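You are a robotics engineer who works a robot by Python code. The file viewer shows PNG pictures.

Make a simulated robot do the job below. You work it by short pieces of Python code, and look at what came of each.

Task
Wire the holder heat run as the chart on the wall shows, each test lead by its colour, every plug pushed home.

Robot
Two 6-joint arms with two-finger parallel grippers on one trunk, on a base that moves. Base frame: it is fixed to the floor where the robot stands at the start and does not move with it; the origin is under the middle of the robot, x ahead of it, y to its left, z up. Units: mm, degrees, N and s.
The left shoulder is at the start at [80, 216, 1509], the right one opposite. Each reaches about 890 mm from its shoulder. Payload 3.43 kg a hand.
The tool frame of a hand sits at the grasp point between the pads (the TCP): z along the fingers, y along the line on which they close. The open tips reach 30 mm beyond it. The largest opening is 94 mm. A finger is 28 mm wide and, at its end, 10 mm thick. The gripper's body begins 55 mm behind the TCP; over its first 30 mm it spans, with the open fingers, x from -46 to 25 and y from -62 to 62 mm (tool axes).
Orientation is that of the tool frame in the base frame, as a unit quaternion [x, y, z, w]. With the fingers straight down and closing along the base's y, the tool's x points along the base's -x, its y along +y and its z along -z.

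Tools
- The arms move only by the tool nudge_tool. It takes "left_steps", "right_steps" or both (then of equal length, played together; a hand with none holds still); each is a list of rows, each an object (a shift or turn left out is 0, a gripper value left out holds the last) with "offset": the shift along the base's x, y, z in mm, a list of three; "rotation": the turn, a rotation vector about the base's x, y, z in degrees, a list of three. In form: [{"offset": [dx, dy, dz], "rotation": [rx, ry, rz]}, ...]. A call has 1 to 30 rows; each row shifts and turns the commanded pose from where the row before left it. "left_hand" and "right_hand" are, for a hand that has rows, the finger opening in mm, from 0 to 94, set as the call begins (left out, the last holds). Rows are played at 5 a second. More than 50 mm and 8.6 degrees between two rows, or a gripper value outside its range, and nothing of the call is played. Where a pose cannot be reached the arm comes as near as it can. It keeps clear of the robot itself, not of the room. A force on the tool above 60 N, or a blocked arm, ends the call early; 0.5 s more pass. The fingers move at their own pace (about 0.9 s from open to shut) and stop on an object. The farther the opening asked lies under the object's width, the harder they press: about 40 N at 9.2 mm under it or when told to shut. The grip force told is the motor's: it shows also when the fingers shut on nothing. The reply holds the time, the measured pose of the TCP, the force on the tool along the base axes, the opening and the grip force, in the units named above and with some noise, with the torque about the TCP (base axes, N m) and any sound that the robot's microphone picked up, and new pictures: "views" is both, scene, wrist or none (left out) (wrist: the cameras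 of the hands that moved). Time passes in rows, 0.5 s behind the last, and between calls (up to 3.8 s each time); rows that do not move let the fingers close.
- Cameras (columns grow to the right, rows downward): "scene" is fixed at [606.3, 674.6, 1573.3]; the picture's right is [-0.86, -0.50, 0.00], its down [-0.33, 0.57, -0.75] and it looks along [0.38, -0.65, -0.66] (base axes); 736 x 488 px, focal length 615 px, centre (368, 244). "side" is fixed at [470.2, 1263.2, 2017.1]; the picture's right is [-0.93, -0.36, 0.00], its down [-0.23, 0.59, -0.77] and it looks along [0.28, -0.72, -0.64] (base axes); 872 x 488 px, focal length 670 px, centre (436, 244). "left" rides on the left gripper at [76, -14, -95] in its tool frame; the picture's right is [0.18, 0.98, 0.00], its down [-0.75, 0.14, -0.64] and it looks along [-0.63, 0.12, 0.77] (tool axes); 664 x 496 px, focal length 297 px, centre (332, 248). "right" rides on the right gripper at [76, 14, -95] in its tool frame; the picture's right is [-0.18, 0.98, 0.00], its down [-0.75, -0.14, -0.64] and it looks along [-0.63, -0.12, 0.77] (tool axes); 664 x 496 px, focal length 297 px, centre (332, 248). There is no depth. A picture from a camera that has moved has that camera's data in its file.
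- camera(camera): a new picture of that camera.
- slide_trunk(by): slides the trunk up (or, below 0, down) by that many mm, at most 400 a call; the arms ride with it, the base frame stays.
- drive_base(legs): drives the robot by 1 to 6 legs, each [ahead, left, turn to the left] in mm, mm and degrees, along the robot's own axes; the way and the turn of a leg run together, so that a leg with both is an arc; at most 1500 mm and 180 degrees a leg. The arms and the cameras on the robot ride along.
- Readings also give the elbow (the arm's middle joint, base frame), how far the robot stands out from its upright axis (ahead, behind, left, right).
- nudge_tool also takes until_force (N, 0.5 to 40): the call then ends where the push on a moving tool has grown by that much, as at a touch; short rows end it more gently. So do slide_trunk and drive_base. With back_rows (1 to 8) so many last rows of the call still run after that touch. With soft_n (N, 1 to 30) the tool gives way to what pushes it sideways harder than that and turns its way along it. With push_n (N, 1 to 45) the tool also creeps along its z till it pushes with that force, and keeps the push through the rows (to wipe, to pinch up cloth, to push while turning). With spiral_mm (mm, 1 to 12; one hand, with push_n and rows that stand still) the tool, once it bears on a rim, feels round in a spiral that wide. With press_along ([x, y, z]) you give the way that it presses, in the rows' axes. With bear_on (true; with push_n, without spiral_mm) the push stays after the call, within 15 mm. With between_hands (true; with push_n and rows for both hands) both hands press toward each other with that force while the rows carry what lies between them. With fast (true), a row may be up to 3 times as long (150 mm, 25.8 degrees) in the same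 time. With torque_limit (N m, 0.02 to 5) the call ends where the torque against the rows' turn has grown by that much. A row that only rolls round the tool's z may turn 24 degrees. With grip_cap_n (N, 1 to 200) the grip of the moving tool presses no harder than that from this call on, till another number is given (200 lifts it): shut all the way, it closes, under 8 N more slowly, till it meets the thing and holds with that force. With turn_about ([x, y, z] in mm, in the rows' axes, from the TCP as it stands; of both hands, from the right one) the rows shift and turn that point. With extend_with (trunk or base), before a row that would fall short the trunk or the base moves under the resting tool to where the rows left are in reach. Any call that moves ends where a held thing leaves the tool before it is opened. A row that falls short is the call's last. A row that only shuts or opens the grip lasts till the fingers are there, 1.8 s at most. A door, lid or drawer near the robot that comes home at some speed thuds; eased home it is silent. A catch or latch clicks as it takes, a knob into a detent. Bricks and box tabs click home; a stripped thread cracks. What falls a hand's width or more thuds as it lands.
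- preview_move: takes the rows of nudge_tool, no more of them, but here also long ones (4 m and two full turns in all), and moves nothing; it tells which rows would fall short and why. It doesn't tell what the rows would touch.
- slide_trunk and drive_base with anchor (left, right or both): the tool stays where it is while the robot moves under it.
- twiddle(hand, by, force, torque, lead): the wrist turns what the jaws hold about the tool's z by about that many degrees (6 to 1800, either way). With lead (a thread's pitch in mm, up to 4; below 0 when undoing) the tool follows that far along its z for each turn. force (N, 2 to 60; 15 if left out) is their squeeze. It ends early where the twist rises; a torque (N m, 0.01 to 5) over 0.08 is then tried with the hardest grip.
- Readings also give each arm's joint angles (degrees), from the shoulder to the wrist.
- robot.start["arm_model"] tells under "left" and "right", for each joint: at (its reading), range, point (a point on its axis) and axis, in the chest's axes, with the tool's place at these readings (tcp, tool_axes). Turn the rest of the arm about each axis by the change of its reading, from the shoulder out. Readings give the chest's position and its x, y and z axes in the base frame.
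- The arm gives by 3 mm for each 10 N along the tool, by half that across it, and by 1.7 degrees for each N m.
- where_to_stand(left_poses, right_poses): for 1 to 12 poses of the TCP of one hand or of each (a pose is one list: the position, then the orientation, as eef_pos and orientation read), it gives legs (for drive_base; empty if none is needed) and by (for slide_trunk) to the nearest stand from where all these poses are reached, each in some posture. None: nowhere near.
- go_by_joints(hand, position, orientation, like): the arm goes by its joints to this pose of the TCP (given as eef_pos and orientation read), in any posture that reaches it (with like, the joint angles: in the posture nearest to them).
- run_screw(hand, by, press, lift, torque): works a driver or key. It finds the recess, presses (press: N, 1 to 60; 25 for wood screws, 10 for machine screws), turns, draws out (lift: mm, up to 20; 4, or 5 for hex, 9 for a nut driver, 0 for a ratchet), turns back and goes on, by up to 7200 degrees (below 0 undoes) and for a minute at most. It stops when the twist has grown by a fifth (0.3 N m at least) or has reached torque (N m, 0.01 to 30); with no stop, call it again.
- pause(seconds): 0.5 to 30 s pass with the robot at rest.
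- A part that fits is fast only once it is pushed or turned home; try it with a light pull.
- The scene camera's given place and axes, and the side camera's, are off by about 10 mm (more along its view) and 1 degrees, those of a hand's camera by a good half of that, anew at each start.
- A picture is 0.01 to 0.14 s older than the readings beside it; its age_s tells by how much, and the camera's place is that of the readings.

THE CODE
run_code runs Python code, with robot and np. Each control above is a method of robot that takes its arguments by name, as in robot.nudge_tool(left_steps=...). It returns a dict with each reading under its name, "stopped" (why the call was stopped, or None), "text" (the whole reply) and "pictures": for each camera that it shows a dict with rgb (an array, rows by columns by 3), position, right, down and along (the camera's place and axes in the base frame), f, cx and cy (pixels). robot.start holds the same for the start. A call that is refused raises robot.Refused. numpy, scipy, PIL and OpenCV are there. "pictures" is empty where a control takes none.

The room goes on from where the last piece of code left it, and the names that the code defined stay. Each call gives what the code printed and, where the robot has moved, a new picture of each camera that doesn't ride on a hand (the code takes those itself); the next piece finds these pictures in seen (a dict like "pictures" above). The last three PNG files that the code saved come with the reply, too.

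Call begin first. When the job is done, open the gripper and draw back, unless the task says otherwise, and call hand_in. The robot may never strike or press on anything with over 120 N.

Request:
begin()

```text
The code runs in /workdir/runs/start0.
time: 0.0
left_eef_pos: [540.5, 283.0, 1048.9]
left_orientation: [0.001, 1.0, 0.0, 0.0]
left_force: [0.5, -0.3, 1.1]
left_wrist_torque: [-0.05, -0.03, 0.0]
left_opening: 94.0
left_grip_force: 0.1
left_joint angles: [8.4, 19.5, 0.0, 90.9, 0.0, -110.4, -8.4]
left_elbow: [233.1, 236.6, 1178.5]
right_eef_pos: [478.2, -539.8, 1050.4]
right_orientation: [0.0, 1.0, 0.001, 0.0]
right_force: [0.1, -0.8, 0.8]
right_wrist_torque: [0.0, 0.0, 0.0]
right_opening: 93.9
right_grip_force: 0.0
right_joint angles: [39.1, 27.2, 0.0, 78.8, 0.0, -105.9, -39.1]
right_elbow: [238.3, -341.5, 1203.1]
trunk travel left (down, up): [-840.0, 0.0]
robot x, y, heading: [-2.5, 0.9, 0.1]
stands out: [587.0, 332.0, 346.0, 602.0]
chest position: [0.7, -1.0, 1508.5]
chest axes: [[1.0, 0.0, -0.0002], [0.0, 1.0, 0.0001], [0.0002, -0.0001, 1.0]]
at 0 s; pictures: scene, side
```

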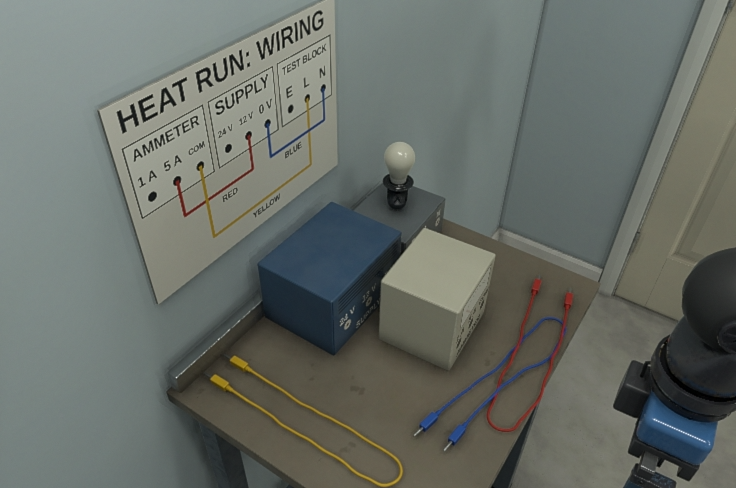

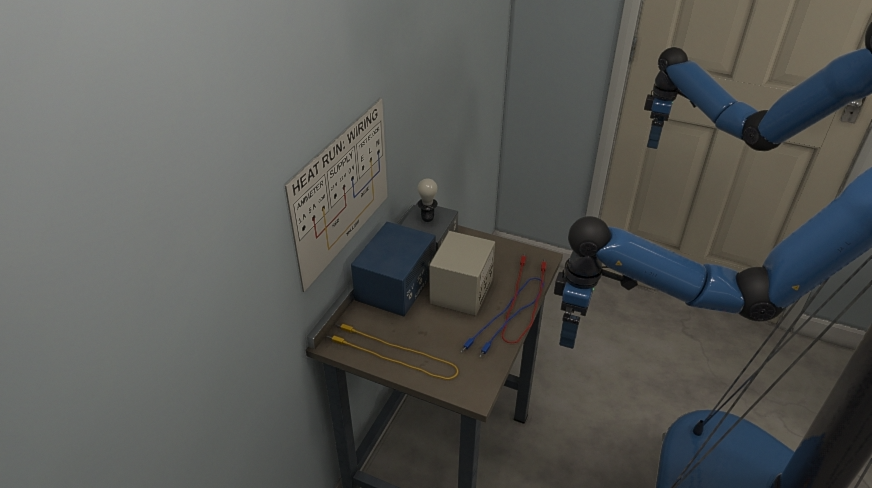

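```python
from PIL import Image
import json
print(robot.start.keys())
print(robot.start['arm_model'])
def save(p,name,scale=1,crop=None):
    im=Image.fromarray(p['rgb'])
    if crop: im=im.crop(crop)
    if scale!=1: im=im.resize((int(im.width*scale),int(im.height*scale)),Image.LANCZOS)
    im.save(name)
l=robot.camera(camera='left'); r=robot.camera(camera='right')
print(l['text'])
print({k:v for k,v in l['pictures']['left'].items() if k!='rgb'})
save(l['pictures']['left'],'l.png',1.5); save(r['pictures']['right'],'r.png',1.5)
s=robot.camera(camera='scene')['pictures']['scene']
save(s,'s.png',2)
```

```text
dict_keys(['stopped', 'text', 'time', 'left_eef_pos', 'left_orientation', 'left_force', 'left_wrist_torque', 'left_opening', 'left_grip_force', 'left_joint angles', 'left_elbow', 'right_eef_pos', 'right_orientation', 'right_force', 'right_wrist_torque', 'right_opening', 'right_grip_force', 'right_joint angles', 'right_elbow', 'trunk travel left (down, up)', 'robot x, y, heading', 'stands out', 'chest position', 'chest axes', 'pictures', 'arm_model'])
{'left': {'at': [8.43, 19.45, 0.0, 90.91, 0.0, -110.36, -8.42], 'range': [[-107.0, 107.0], [-66.0, 124.0], [0.0, 0.0], [2.0, 147.0], [-164.0, 164.0], [-115.0, 115.0], [-172.0, 172.0]], 'point': [[79.6, 215.7, 102.1], [79.6, 215.7, 0.2], [115.5, 221.0, -102.3], [233.6, 238.5, -329.2], [340.6, 254.3, -328.5], [540.8, 284.0, -253.3], [540.9, 284.0, -323.3]], 'axis': [[-0.0002, 0.0001, 1.0], [0.1465, -0.9892, 0.0001], [0.0, 0.0, 0.0], [0.1465, -0.9892, 0.0001], [-0.9273, -0.1374, -0.3482], [0.1465, -0.9892, 0.0], [-0.0002, 0.0, 1.0]], 'slides': [False, False, False, False, False, False, False], 'tcp': [540.9, 284.0, -458.3], 'tool_axes': [[-1.0, -0.0001, -0.0002], [-0.0001, 1.0, 0.0], [0.0002, 0.0, -1.0]]}, 'right': {'at':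 [39.14, 27.16, 0.0, 78.77, 0.0, -105.92, -39.14], 'range': [[-107.0, 107.0], [-66.0, 124.0], [0.0, 0.0], [2.0, 147.0], [-164.0, 164.0], [-115.0, 115.0], [-172.0, 172.0]], 'point': [[79.6, -215.5, 102.1], [79.6, -215.5, 0.2], [118.2, -246.9, -96.5], [233.5, -340.8, -305.3], [317.2, -408.9, -313.0], [478.2, -540.0, -253.7], [478.3, -540.0, -323.7]], 'axis': [[0.0002, -0.0001, -1.0], [-0.6313, -0.7756, -0.0001], [0.0, 0.0, 0.0], [-0.6313, -0.7756, -0.0001], [0.7457, -0.607, 0.2747], [-0.6313, -0.7755, 0.0], [0.0003, -0.0002, -1.0]], 'slides': [False, False, False, False, False, False, False], 'tcp': [478.3, -540.0, -458.7], 'tool_axes': [[-1.0, 0.0001, -0.0003], [0.0001, 1.0, -0.0002], [0.0003, -0.0002, -1.0]]}}
taken
{'position': array([ 465.8,  272.3, 1144.2]), 'right': array([-0.1835,  0.983 ,  0.    ]), 'down': array([0.7533, 0.1405, 0.6425]), 'along': array([ 0.6315,  0.1179, -0.7663]), 'f': 297.2, 'cx': 332.0, 'cy': 248.0, 'age_s': 0.025}
at 0 s; pictures: l.png, r.png, s.png
```

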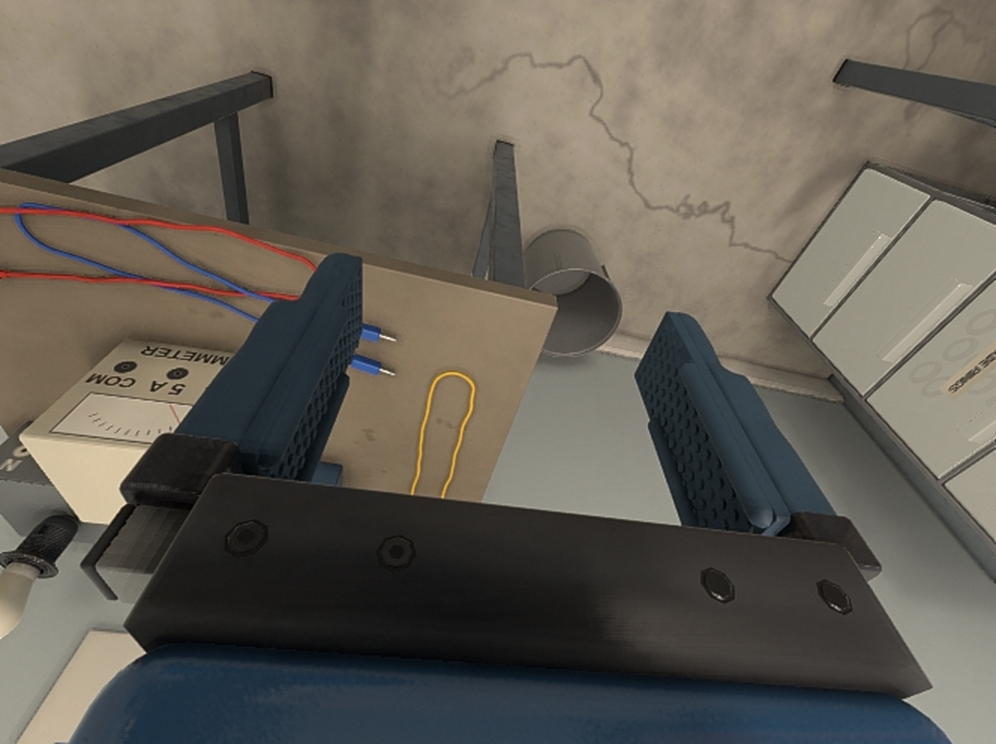

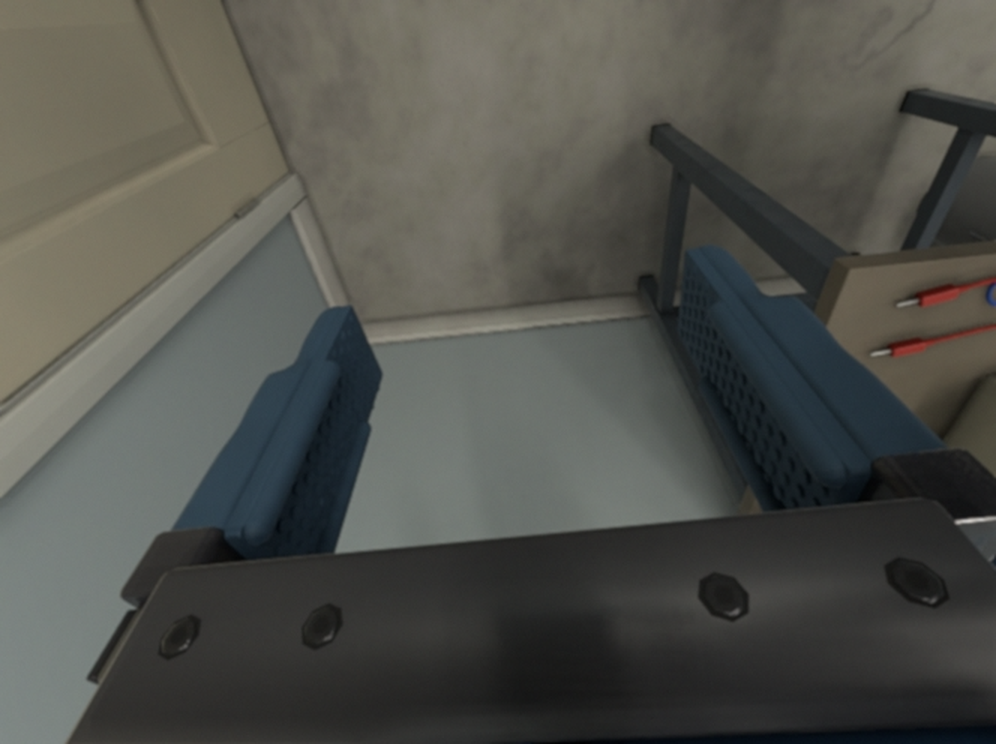

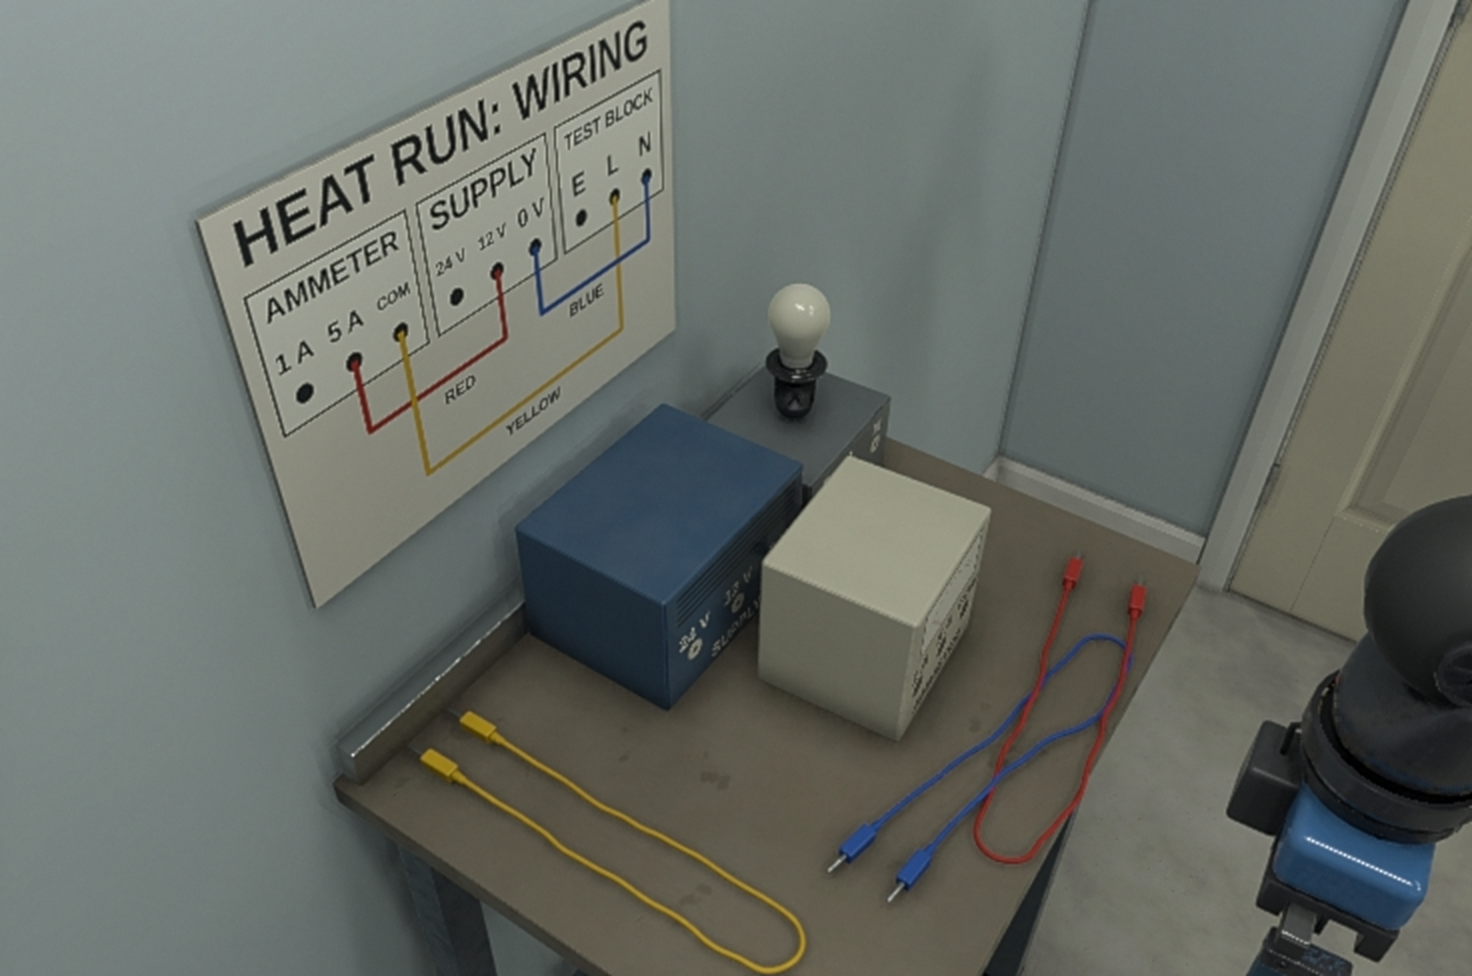

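```python
S=robot.camera(camera='scene')['pictures']['scene']; D=robot.camera(camera='side')['pictures']['side']
save(D,'d.png',4,(290,160,590,440))
save(S,'s.png',3,(160,130,620,488))
def ray(p,u,v):
    d=p['along']+p['right']*(u-p['cx'])/p['f']+p['down']*(v-p['cy'])/p['f']
    return np.array(p['position'],float),d/np.linalg.norm(d)
def tri(*obs):
    A=np.zeros((3,3));b=np.zeros(3)
    rs=[ray(*o) for o in obs]
    for o,d in rs:
        M=np.eye(3)-np.outer(d,d);A+=M;b+=M@o
    x=np.linalg.solve(A,b)
    return x.round(1),[round(float(np.linalg.norm(np.cross(x-o,d))),1) for o,d in rs]
def onz(p,u,v,z):
    o,d=ray(p,u,v);return (o+d*(z-o[2])/d[2]).round(1)
def onplane(p,u,v,p0,n):
    o,d=ray(p,u,v);n=np.array(n,float);return (o+d*((np.array(p0)-o)@n)/(d@n)).round(1)
def proj(p,X):
    q=np.array(X,float)-p['position'];z=q@p['along']
    return np.array([p['cx']+p['f']*(q@p['right'])/z,p['cy']+p['f']*(q@p['down'])/z])
print({k:v for k,v in S.items() if k!='rgb'});print({k:v for k,v in D.items() if k!='rgb'})
```

```text
{'position': array([ 606.3,  674.6, 1573.3]), 'right': array([-0.8636, -0.5043,  0.    ]), 'down': array([-0.3339,  0.5719, -0.7493]), 'along': array([ 0.3778, -0.6471, -0.6622]), 'f': 615.2, 'cx': 368.0, 'cy': 244.0, 'age_s': 0.045}
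{'position': array([ 470.2, 1263.2, 2017.1]), 'right': array([-0.9316, -0.3635,  0.    ]), 'down': array([-0.2308,  0.5915, -0.7725]), 'along': array([ 0.2808, -0.7197, -0.635 ]), 'f': 670.4, 'cx': 436.0, 'cy': 244.0, 'age_s': 0.038}
at 0 s; pictures: d.png, s.png
```

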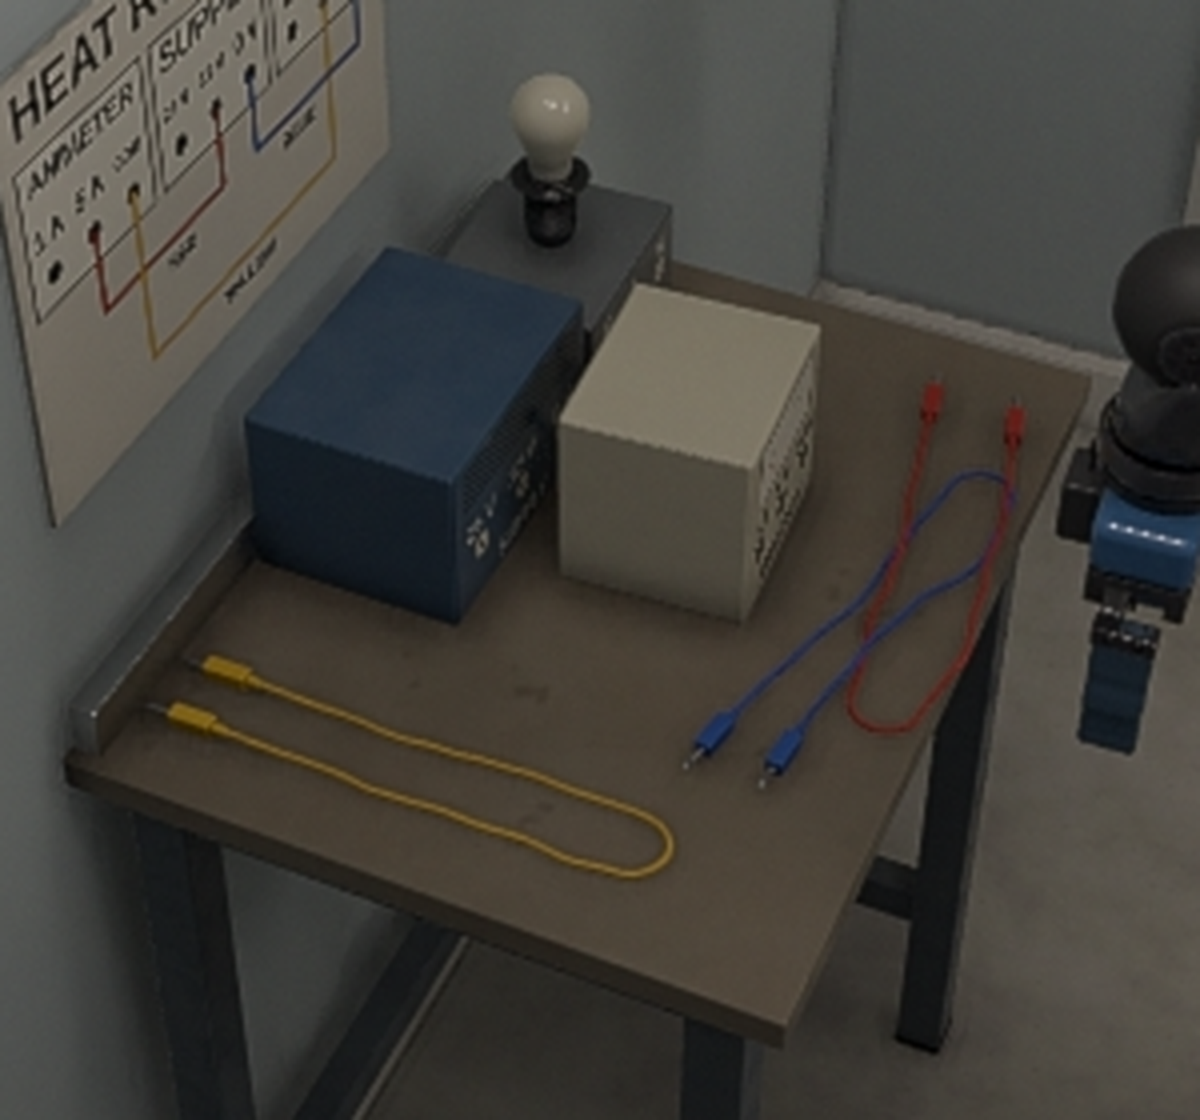

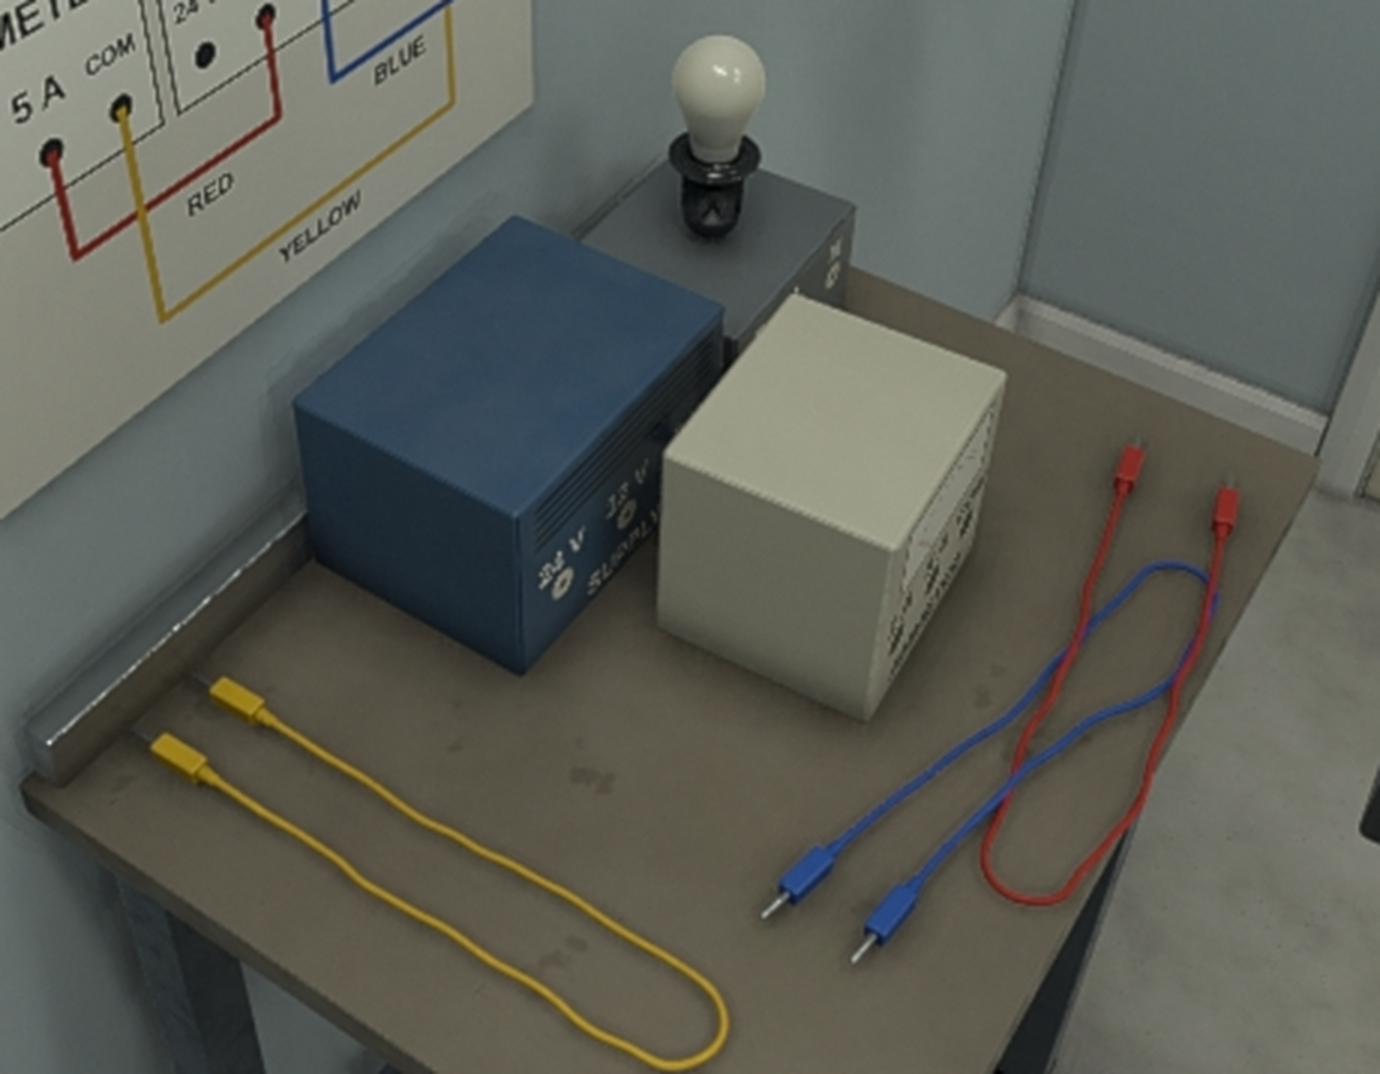

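```python
def sp(x,y): return (S,160+x/3,130+y/3)
def dp(x,y): return (D,290+x/4,160+y/4)
pts={'sup_top_backleft':((296,403),(247,421)),'sup_top_frontleft':((522,516),(455,479)),'sup_top_frontright':((724,309),(582,303)),'sup_top_backright':((515,215),(391,247)),
'sup_bot_frontleft':((524,675),(457,625)),
'am_top_backleft':((665,452),(559,421)),'am_top_frontleft':((896,550),(751,467)),'am_top_frontright':((1005,373),(820,326)),'am_top_backright':((793,294),(636,284)),
'am_bot_fl':((867,721),(745,620)),'am_bot_bl':((657,625),(560,573)),
'tb_top_fr':((855,205),(672,206)),'tab_fr':((1320,461),(1089,378)),'tab_bl':((22,783),(66,762)),
'bulb':((719,82),(550,113)),'y1':((237,698),(227,670)),'y2':((178,755),(191,716)),'b1':((806,872),(714,733)),'b2':((890,912),(784,752)),'r1':((1129,468),(932,402)),'r2':((1225,508),(1014,426)),
's24':((562,584),(482,545)),'s12':((626,514),(523,488))}
for k,(a,b) in pts.items(): print(k,tri(sp(*a),dp(*b)))
L=l['pictures']['left'];R=r['pictures']['right']
print('tab fl',tri(dp(784,1027),(L,557/1.5,305/1.5)))
print('b1',tri(sp(806,872),dp(714,733),(L,365/1.5,366/1.5)))
print('b2',tri(sp(890,912),dp(784,752),(L,368/1.5,332/1.5)))
print('r1',tri(sp(1129,468),dp(932,402),(R,907/1.5,348/1.5)))
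print('r2',tri(sp(1225,508),dp(1014,426),(R,937/1.5,297/1.5)))
print('tab fr',tri(sp(1320,461),dp(1089,378),(R,848/1.5,267/1.5)))
```

```text
sup_top_backleft (array([1164.3,   97.3,  840.4]), [2.8, 2.8])
sup_top_frontleft (array([1004.5,  109.4,  847.5]), [7.4, 7.4])
sup_top_frontright (array([1040.5, -202.1,  749.3]), [6.4, 6.4])
sup_top_backright (array([1177.3, -155.5,  803.2]), [1.4, 1.4])
sup_bot_frontleft (array([996.6, 129.6, 737.4]), [7.7, 7.7])
am_top_backleft (array([973. ,   7.8, 824.4]), [7.3, 7.3])
am_top_frontleft (array([802.9, 102.9, 923.1]), [11.0, 11.0])
am_top_frontright (array([ 776. ,   67.3, 1017.4]), [10.6, 10.6])
am_top_backright (array([1027.8, -288. ,  707. ]), [7.4, 7.4])
am_bot_fl (array([799.8, 114.3, 804.8]), [9.3, 9.3])
am_bot_bl (array([948. ,  63.9, 742.9]), [8.6, 8.6])
tb_top_fr (array([1144.8, -700.4,  469.6]), [3.6, 3.6])
tab_fr (array([633.2,   4.1, 974.5]), [2.9, 2.9])
tab_bl (array([1179. ,  333.1,  746.1]), [2.4, 2.4])
bulb (array([1143.1, -387.6,  786.5]), [1.8, 1.8])
y1 (array([1115.9,  232.4,  751.2]), [5.1, 5.1])
y2 (array([1115.3,  281.3,  757.6]), [5.3, 5.3])
b1 (array([789.7, 203.1, 795.1]), [8.9, 8.9])
b2 (array([743.6, 209.9, 805.6]), [8.5, 8.5])
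r1 (array([712.6,  48.1, 967.3]), [7.8, 7.8])
r2 (array([666.5,  33.3, 951.1]), [6.0, 6.0])
s24 (array([998.6,  82.4, 767.7]), [7.2, 7.2])
s12 (array([1004.7,   -2.2,  745. ]), [6.7, 6.7])
tab fl (array([692.8, 371.7, 760.2]), [6.7, 6.7])
b1 (array([795. , 185.6, 770. ]), [8.4, 10.2, 2.2])
b2 (array([748.3, 188.4, 773.6]), [7.5, 10.9, 4.2])
r1 (array([ 751.1, -162.4,  775.6]), [11.9, 11.5, 0.7])
r2 (array([ 690.8, -158.2,  776. ]), [11.7, 11.5, 0.8])
tab fr (array([ 653. , -240.7,  763.6]), [12.0, 14.2, 2.4])
at 0 s; pictures: none, as the robot has not moved
```

```python
from scipy.spatial.transform import Rotation as Rot
st=dict(robot.start)
def upd(r):
    global st
    for k,v in r.items():
        if k not in('pictures',): st[k]=v
    return r
def pose(h): return np.array(st[h+'_eef_pos'],float),Rot.from_quat(st[h+'_orientation'])
R0=Rot.from_quat([0,1,0,0])
def ori(yaw=0,pitch=0,roll=0,flip=False):
    # fingers down; pitch>0 tilts the fingers ahead (along yaw direction); flip puts the camera ahead
    b=R0*Rot.from_euler('z',180,degrees=True) if flip else R0
    return Rot.from_euler('z',yaw,degrees=True)*Rot.from_euler('x',roll,degrees=True)*Rot.from_euler('y',-pitch,degrees=True)*b
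def rows_to(h,p=None,Rr=None,step=30,astep=6,frm=None):
    p0,r0=frm if frm else pose(h)
    dp_=np.zeros(3) if p is None else np.array(p,float)-p0
    rv=np.zeros(3) if Rr is None else (Rr*r0.inv()).as_rotvec(degrees=True)
    n=int(max(1,np.ceil(np.linalg.norm(dp_)/step),np.ceil(np.linalg.norm(rv)/astep)))
    return [{'offset':(dp_/n).tolist(),'rotation':(rv/n).tolist()} for _ in range(n)]
def brief(r,h):
    p,q=pose(h)
    print(h,'t',r.get('time'),'pos',p,'z',q.as_matrix()[:,2].round(3),'x',q.as_matrix()[:,0].round(3),'F',r.get(h+'_force'),'open',r.get(h+'_opening'),'grip',r.get(h+'_grip_force'),'stop',r.get('stopped'))
    for line in r['text'].split('\n'):
        key=line.split(':')[0]
        if key not in robot.start: print('   >',line)
def go(h,p=None,Rr=None,hand=None,step=30,astep=6,quiet=False,**kw):
    rows=rows_to(h,p,Rr,step,astep)
    while rows:
        a={h+'_steps':rows[:30]}; rows=rows[30:]
        if hand is not None: a[h+'_hand']=hand
        r=upd(robot.nudge_tool(**a,**kw))
        if r['stopped']: break
    if not quiet or r['stopped']: brief(r,h)
    return r
def prev(h,p=None,Rr=None):
    rows=rows_to(h,p,Rr,60,12)
    r=robot.preview_move(**{h+'_steps':rows[:30]}); print(r['text'])
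def cam(c):
    return robot.camera(camera=c)['pictures'][c]
def show(p,name,scale=2,crop=None,rot=False):
    im=Image.fromarray(p['rgb'])
    if crop: im=im.crop(crop)
    im=im.resize((int(im.width*scale),int(im.height*scale)),Image.LANCZOS)
    if rot: im=im.rotate(180)
    im.save(name)
prev('left',[640,60,1080],ori(0,10))
print(robot.where_to_stand(left_poses=[[980,-150,810]+ori(0,30).as_quat().tolist(),[980,50,810]+ori(0,30).as_quat().tolist(),[1100,260,790]+ori(0,10).as_quat().tolist()])['text'])
```

```text
every row is in reach
legs: [[450.0, 75.0, 0.0], [0.0, 0.0, -15.0]]
by: -300.0
at 0 s; pictures: scene, side
```

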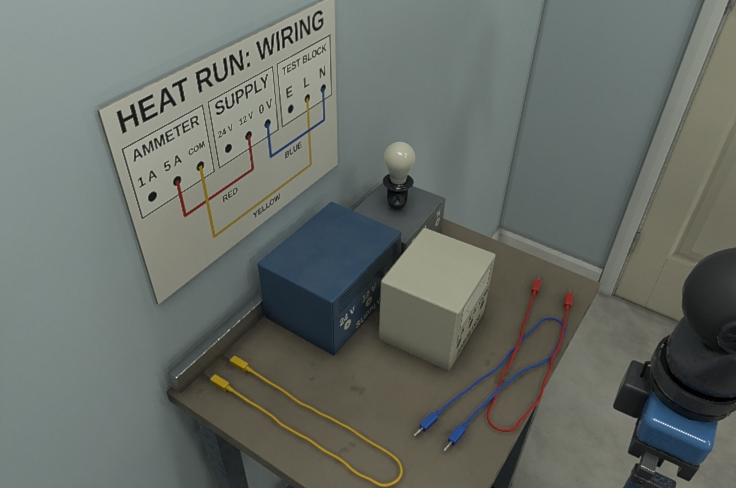

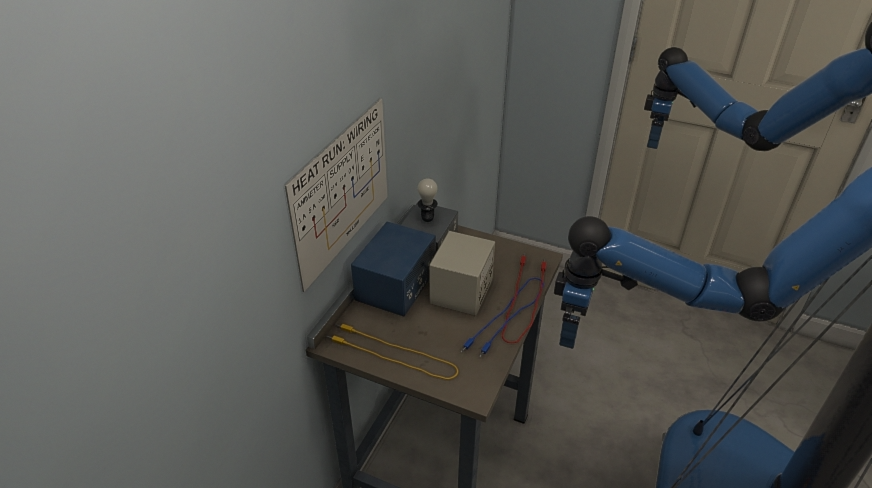

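```python
r=go('left',[680,40,1080],ori(0,15))
P1=cam('left'); show(P1,'a.png',2,rot=True)
```

```text
left t 2.6 pos [ 681.2   40.7 1080. ] z [ 0.258 -0.004 -0.966] x [-0.966  0.001 -0.258] F [-0.3, -0.4, -0.1] open 94.0 grip 0.1 stop None
   > left joints allow a turn about the tool's z of: [190.0, -150.0]
at 3 s; pictures: scene, side, a.png
```

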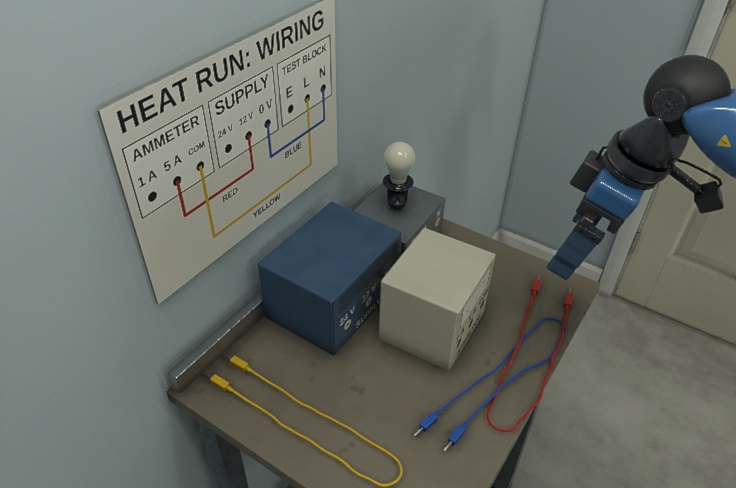

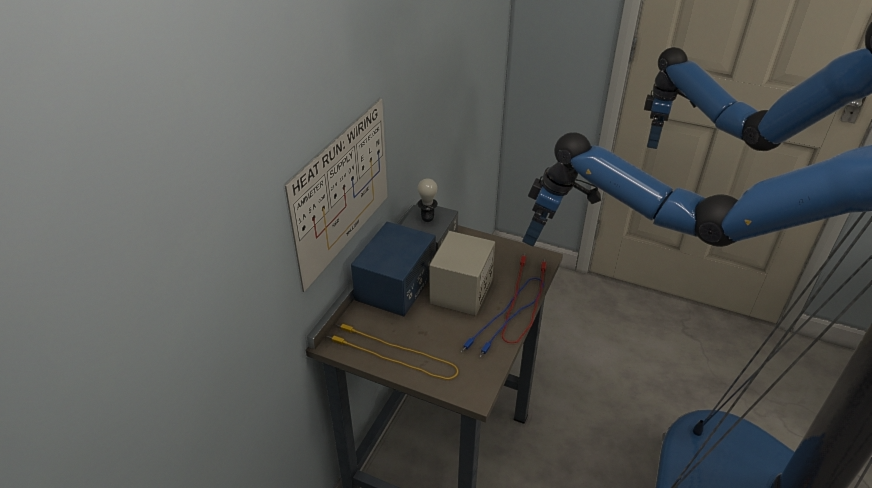

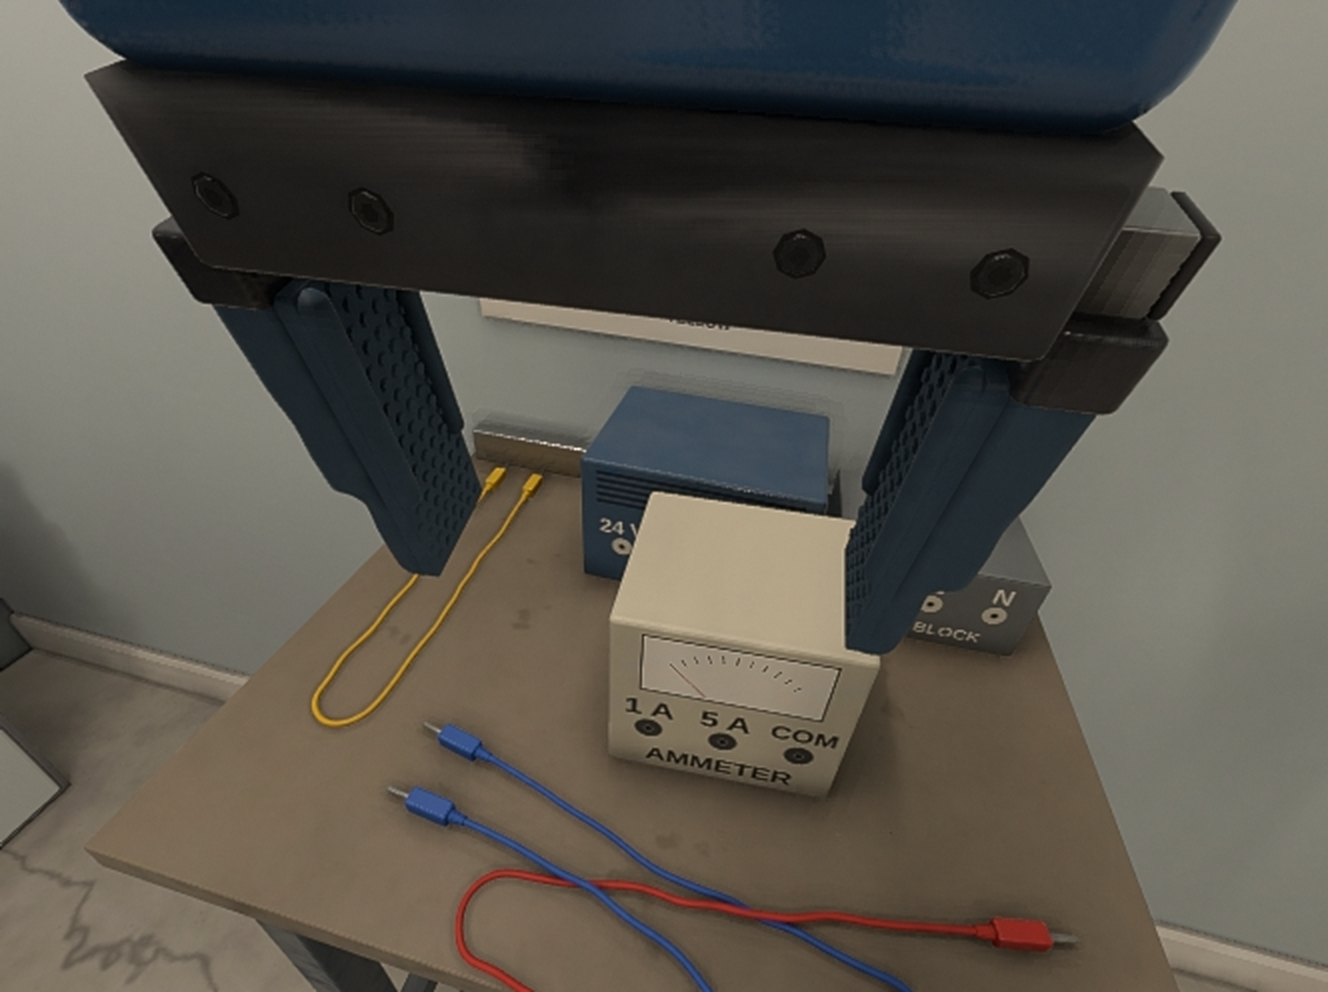

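```python
for z in (100,200,300): print(z,onz(D,661,450,z),onz(D,680,420,z),onz(D,720,410,z))
print(st['stands out'],st['left_joint angles'])
prev('left',[760,260,1080],ori(-35,15))
prev('left',[720,-130,1100],ori(10,15))
```

```text
100 [ 244.3 -187.1  100. ] [ 198.2 -331.1  100. ] [  73.5 -424.1  100. ]
200 [ 256.1 -111.4  200. ] [ 212.4 -247.9  200. ] [  94.1 -336.1  200. ]
300 [267.9 -35.8 300. ] [ 226.6 -164.7  300. ] [ 114.8 -248.1  300. ]
[709.0, 332.0, 304.0, 602.0] [-17.7, 38.7, 0.0, 63.3, -4.3, -87.7, 17.2]
every row is in reach
left hand would fall short: row 3 (row 3: the arm is stretched; short by 50.0 mm and 3.0 degrees; no clear posture reaches the last pose from here; it does with the base 71.0 mm ahead and -71.0 to the left; with extend_with the robot looks for a place from which the rows are in reach)
at 3 s; pictures: scene, side
```

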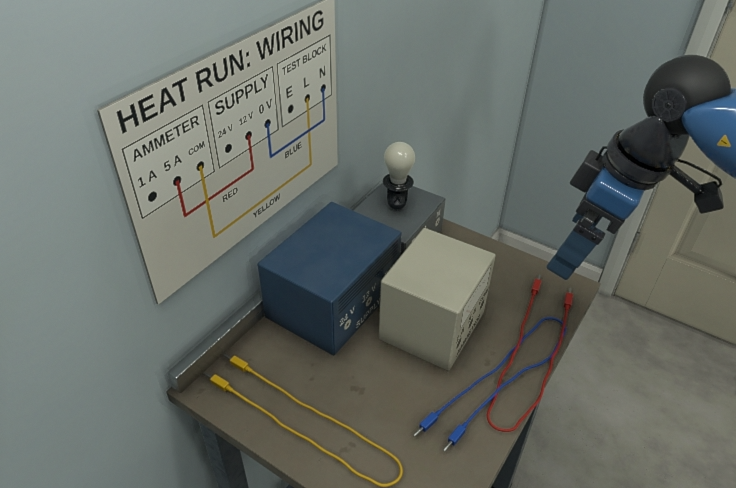

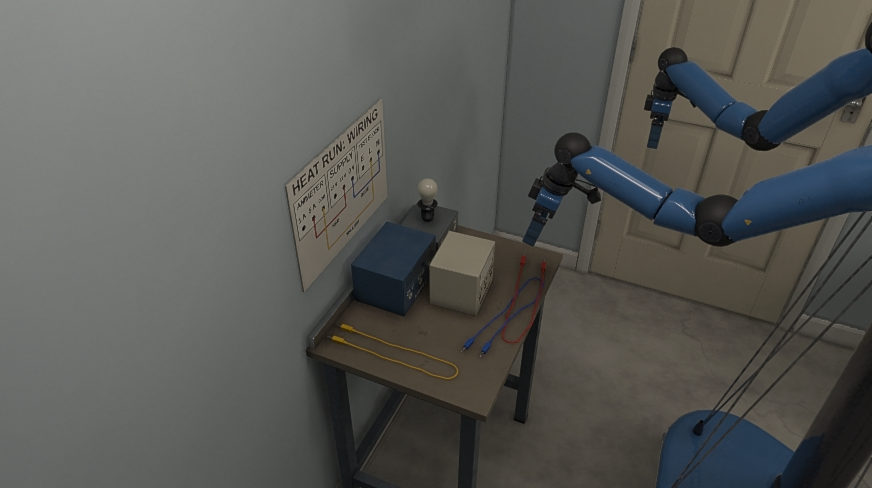

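```python
r=go('left',[760,260,1080],ori(-35,15))
P2=cam('left'); show(P2,'a.png',2,rot=True)
r=go('left',[540,200,1100],ori(0,5))
r=upd(robot.drive_base(legs=[[330,0,0]])); brief(r,'left'); print(r['robot x, y, heading'])
P3=cam('left'); show(P3,'b.png',2,rot=True)
```

```text
left t 4.8 pos [ 758.   258.9 1080.4] z [ 0.214 -0.148 -0.966] x [-0.795  0.549 -0.26 ] F [0.8, 0.2, 0.4] open 94.0 grip 0.1 stop None
   > left joints allow a turn about the tool's z of: [120.0, -210.0]
left t 7.8 pos [ 541.6  202.  1100. ] z [ 0.092 -0.    -0.996] x [-0.996  0.006 -0.092] F [0.8, 0.1, -0.1] open 94.0 grip 0.0 stop None
   > left joints allow a turn about the tool's z of: [170.0, -170.0]
left t 11.6 pos [ 864.9  201.  1102.1] z [ 0.094 -0.    -0.996] x [-0.996  0.006 -0.094] F [0.2, 0.2, 0.3] open 94.0 grip 0.0 stop None
[325.4, -0.9, -0.1]
at 12 s; pictures: scene, side, a.png, b.png
```

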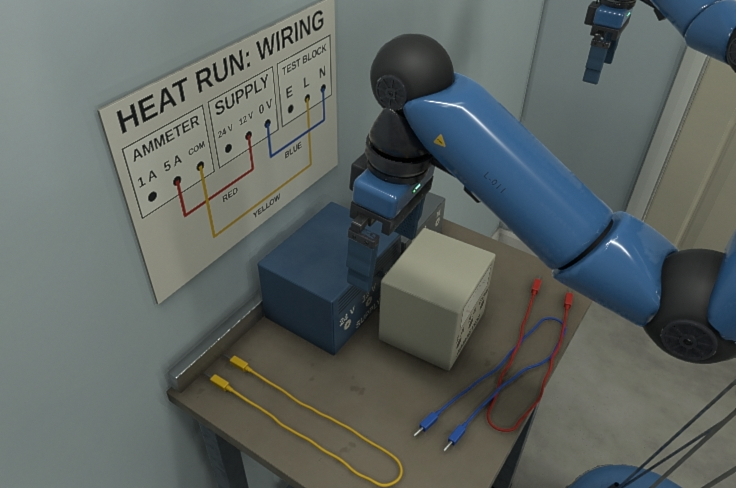

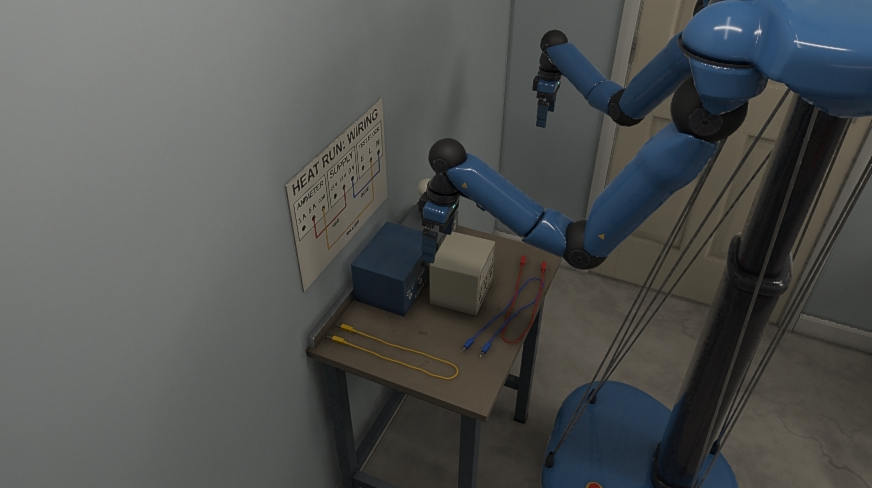

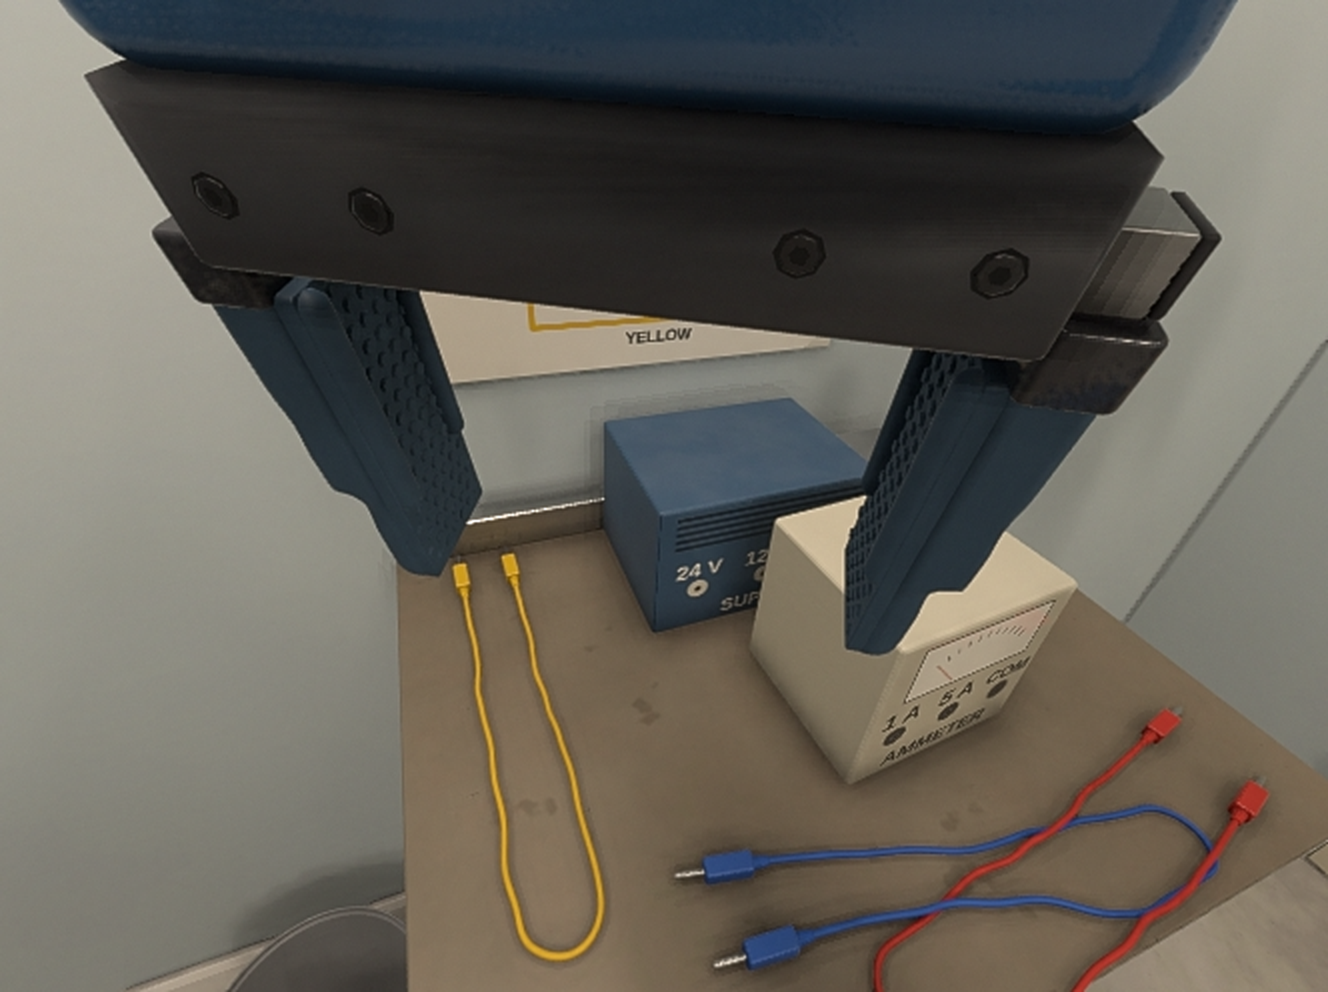

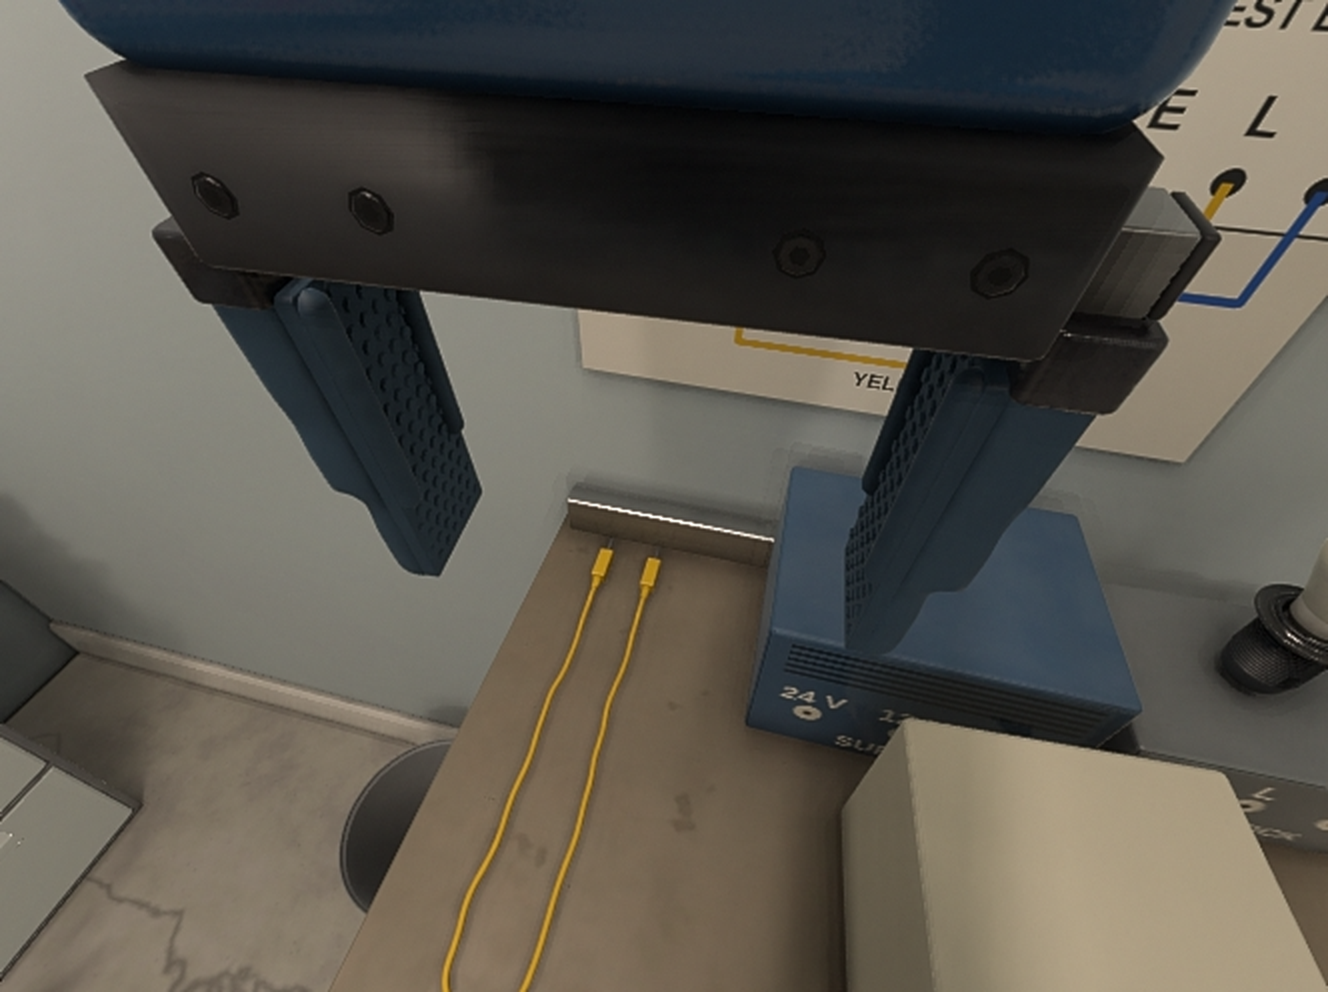

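```python
def u(P,x,y,s=2): return (P,664-x/s,496-y/s)   # rotated full picture coords
T={'am_top_bl':[(P1,651,492),(P2,776,519),(P3,905,720)],
'am_top_fl':[(P1,611,617),(P2,902,650)],
'am_top_fr':[(P1,880,657),(P2,1077,582)],
'am_bot_fl':[(P1,609,754),(P2,848,783)],
'am_bot_bl':[(P2,751,647),(P3,842,809)],
'a1':[(P1,648,727),(P2,894,736)],'a5':[(P1,722,741),(P2,948,711)],'com':[(P1,798,756),(P2,997,688)],
's24':[(P1,622,547),(P2,697,588),(P3,807,713)],
'sup_top_bl':[(P1,632,387),(P2,604,422),(P3,791,467)],
'sup_top_br':[(P1,829,417),(P2,790,398),(P3,1076,515)],
'sup_top_fl':[(P1,583,457),(P2,660,515),(P3,769,632)],
'sup_bot_fl':[(P1,585,573),(P2,655,632),(P3,747,724)],
'L':[(P1,931,604),(P3,1250,805)],
'y1':[(P1,533,485),(P2,511,565),(P3,650,572)],'y2':[(P1,495,478),(P2,461,575),(P3,602,561)],
'b1':[(P1,459,741),(P2,729,866)],'b2':[(P1,428,805),(P2,772,947)],'r1':[(P1,1021,934),(P2,1161,726)],
'b1tip':[(P1,424,725),(P2,676,874)],'b2tip':[(P1,388,790),(P2,714,964)]}
for k,v in T.items(): print(k,tri(*[u(*o) for o in v]))
r=go('left',[900,-100,1130],ori(0,0))
P4=cam('left'); show(P4,'a.png',2,rot=True)
```

```text
am_top_bl (array([932. ,  87.9, 903.8]), [0.8, 1.3, 1.4])
am_top_fl (array([809.6,  85.4, 901.2]), [0.5, 0.5])
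am_top_fr (array([811.6, -62.3, 901.7]), [1.3, 1.3])
am_bot_fl (array([808. ,  85.9, 767.6]), [1.1, 1.1])
am_bot_bl (array([928.5,  91.7, 778.6]), [0.2, 0.2])
a1 (array([807.7,  60. , 807.6]), [0.8, 0.8])
a5 (array([808. ,  11.8, 807.5]), [0.8, 0.8])
com (array([808.6, -36.6, 806.9]), [1.1, 1.1])
s24 (array([975.2, 119.1, 809.5]), [1.1, 1.7, 1.8])
sup_top_bl (array([1125.3,  146.5,  892.2]), [1.5, 1.7, 2.6])
sup_top_br (array([1115.1,  -50.8,  891.1]), [1.0, 0.7, 1.5])
sup_top_fl (array([978.4, 155.1, 893.3]), [2.7, 0.7, 3.0])
sup_bot_fl (array([978.7, 154.5, 768.2]), [1.1, 1.5, 1.4])
L (array([ 965.6, -144.6,  809.1]), [0.2, 0.2])
y1 (array([1096.6,  249.1,  774.7]), [2.0, 2.5, 2.1])
y2 (array([1099.1,  293.6,  775.3]), [2.3, 2.4, 1.5])
b1 (array([792.7, 187.6, 772.9]), [1.2, 1.2])
b2 (array([748.1, 186.3, 773.4]), [1.3, 1.3])
r1 (array([ 751.9, -169.7,  764.5]), [0.5, 0.5])
b1tip (array([801.4, 218. , 770.1]), [1.9, 1.9])
b2tip (array([754.5, 217.6, 768.6]), [1.9, 1.9])
left t 12.6 pos [ 873.9  136.2 1103.2] z [ 0.078 -0.004 -0.997] x [-0.997  0.006 -0.078] F [-0.4, 0.2, 1.0] open 94.0 grip 0.0 stop None
   > left hand out of reach, approached as far as the arm can: row 3 (row 3: joint 5 at its end (1 is at the shoulder); short by 18.0 mm and 1.0 degrees)
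   > left joints allow a turn about the tool's z of: [180.0, -160.0]
at 13 s; pictures: scene, side, a.png
```

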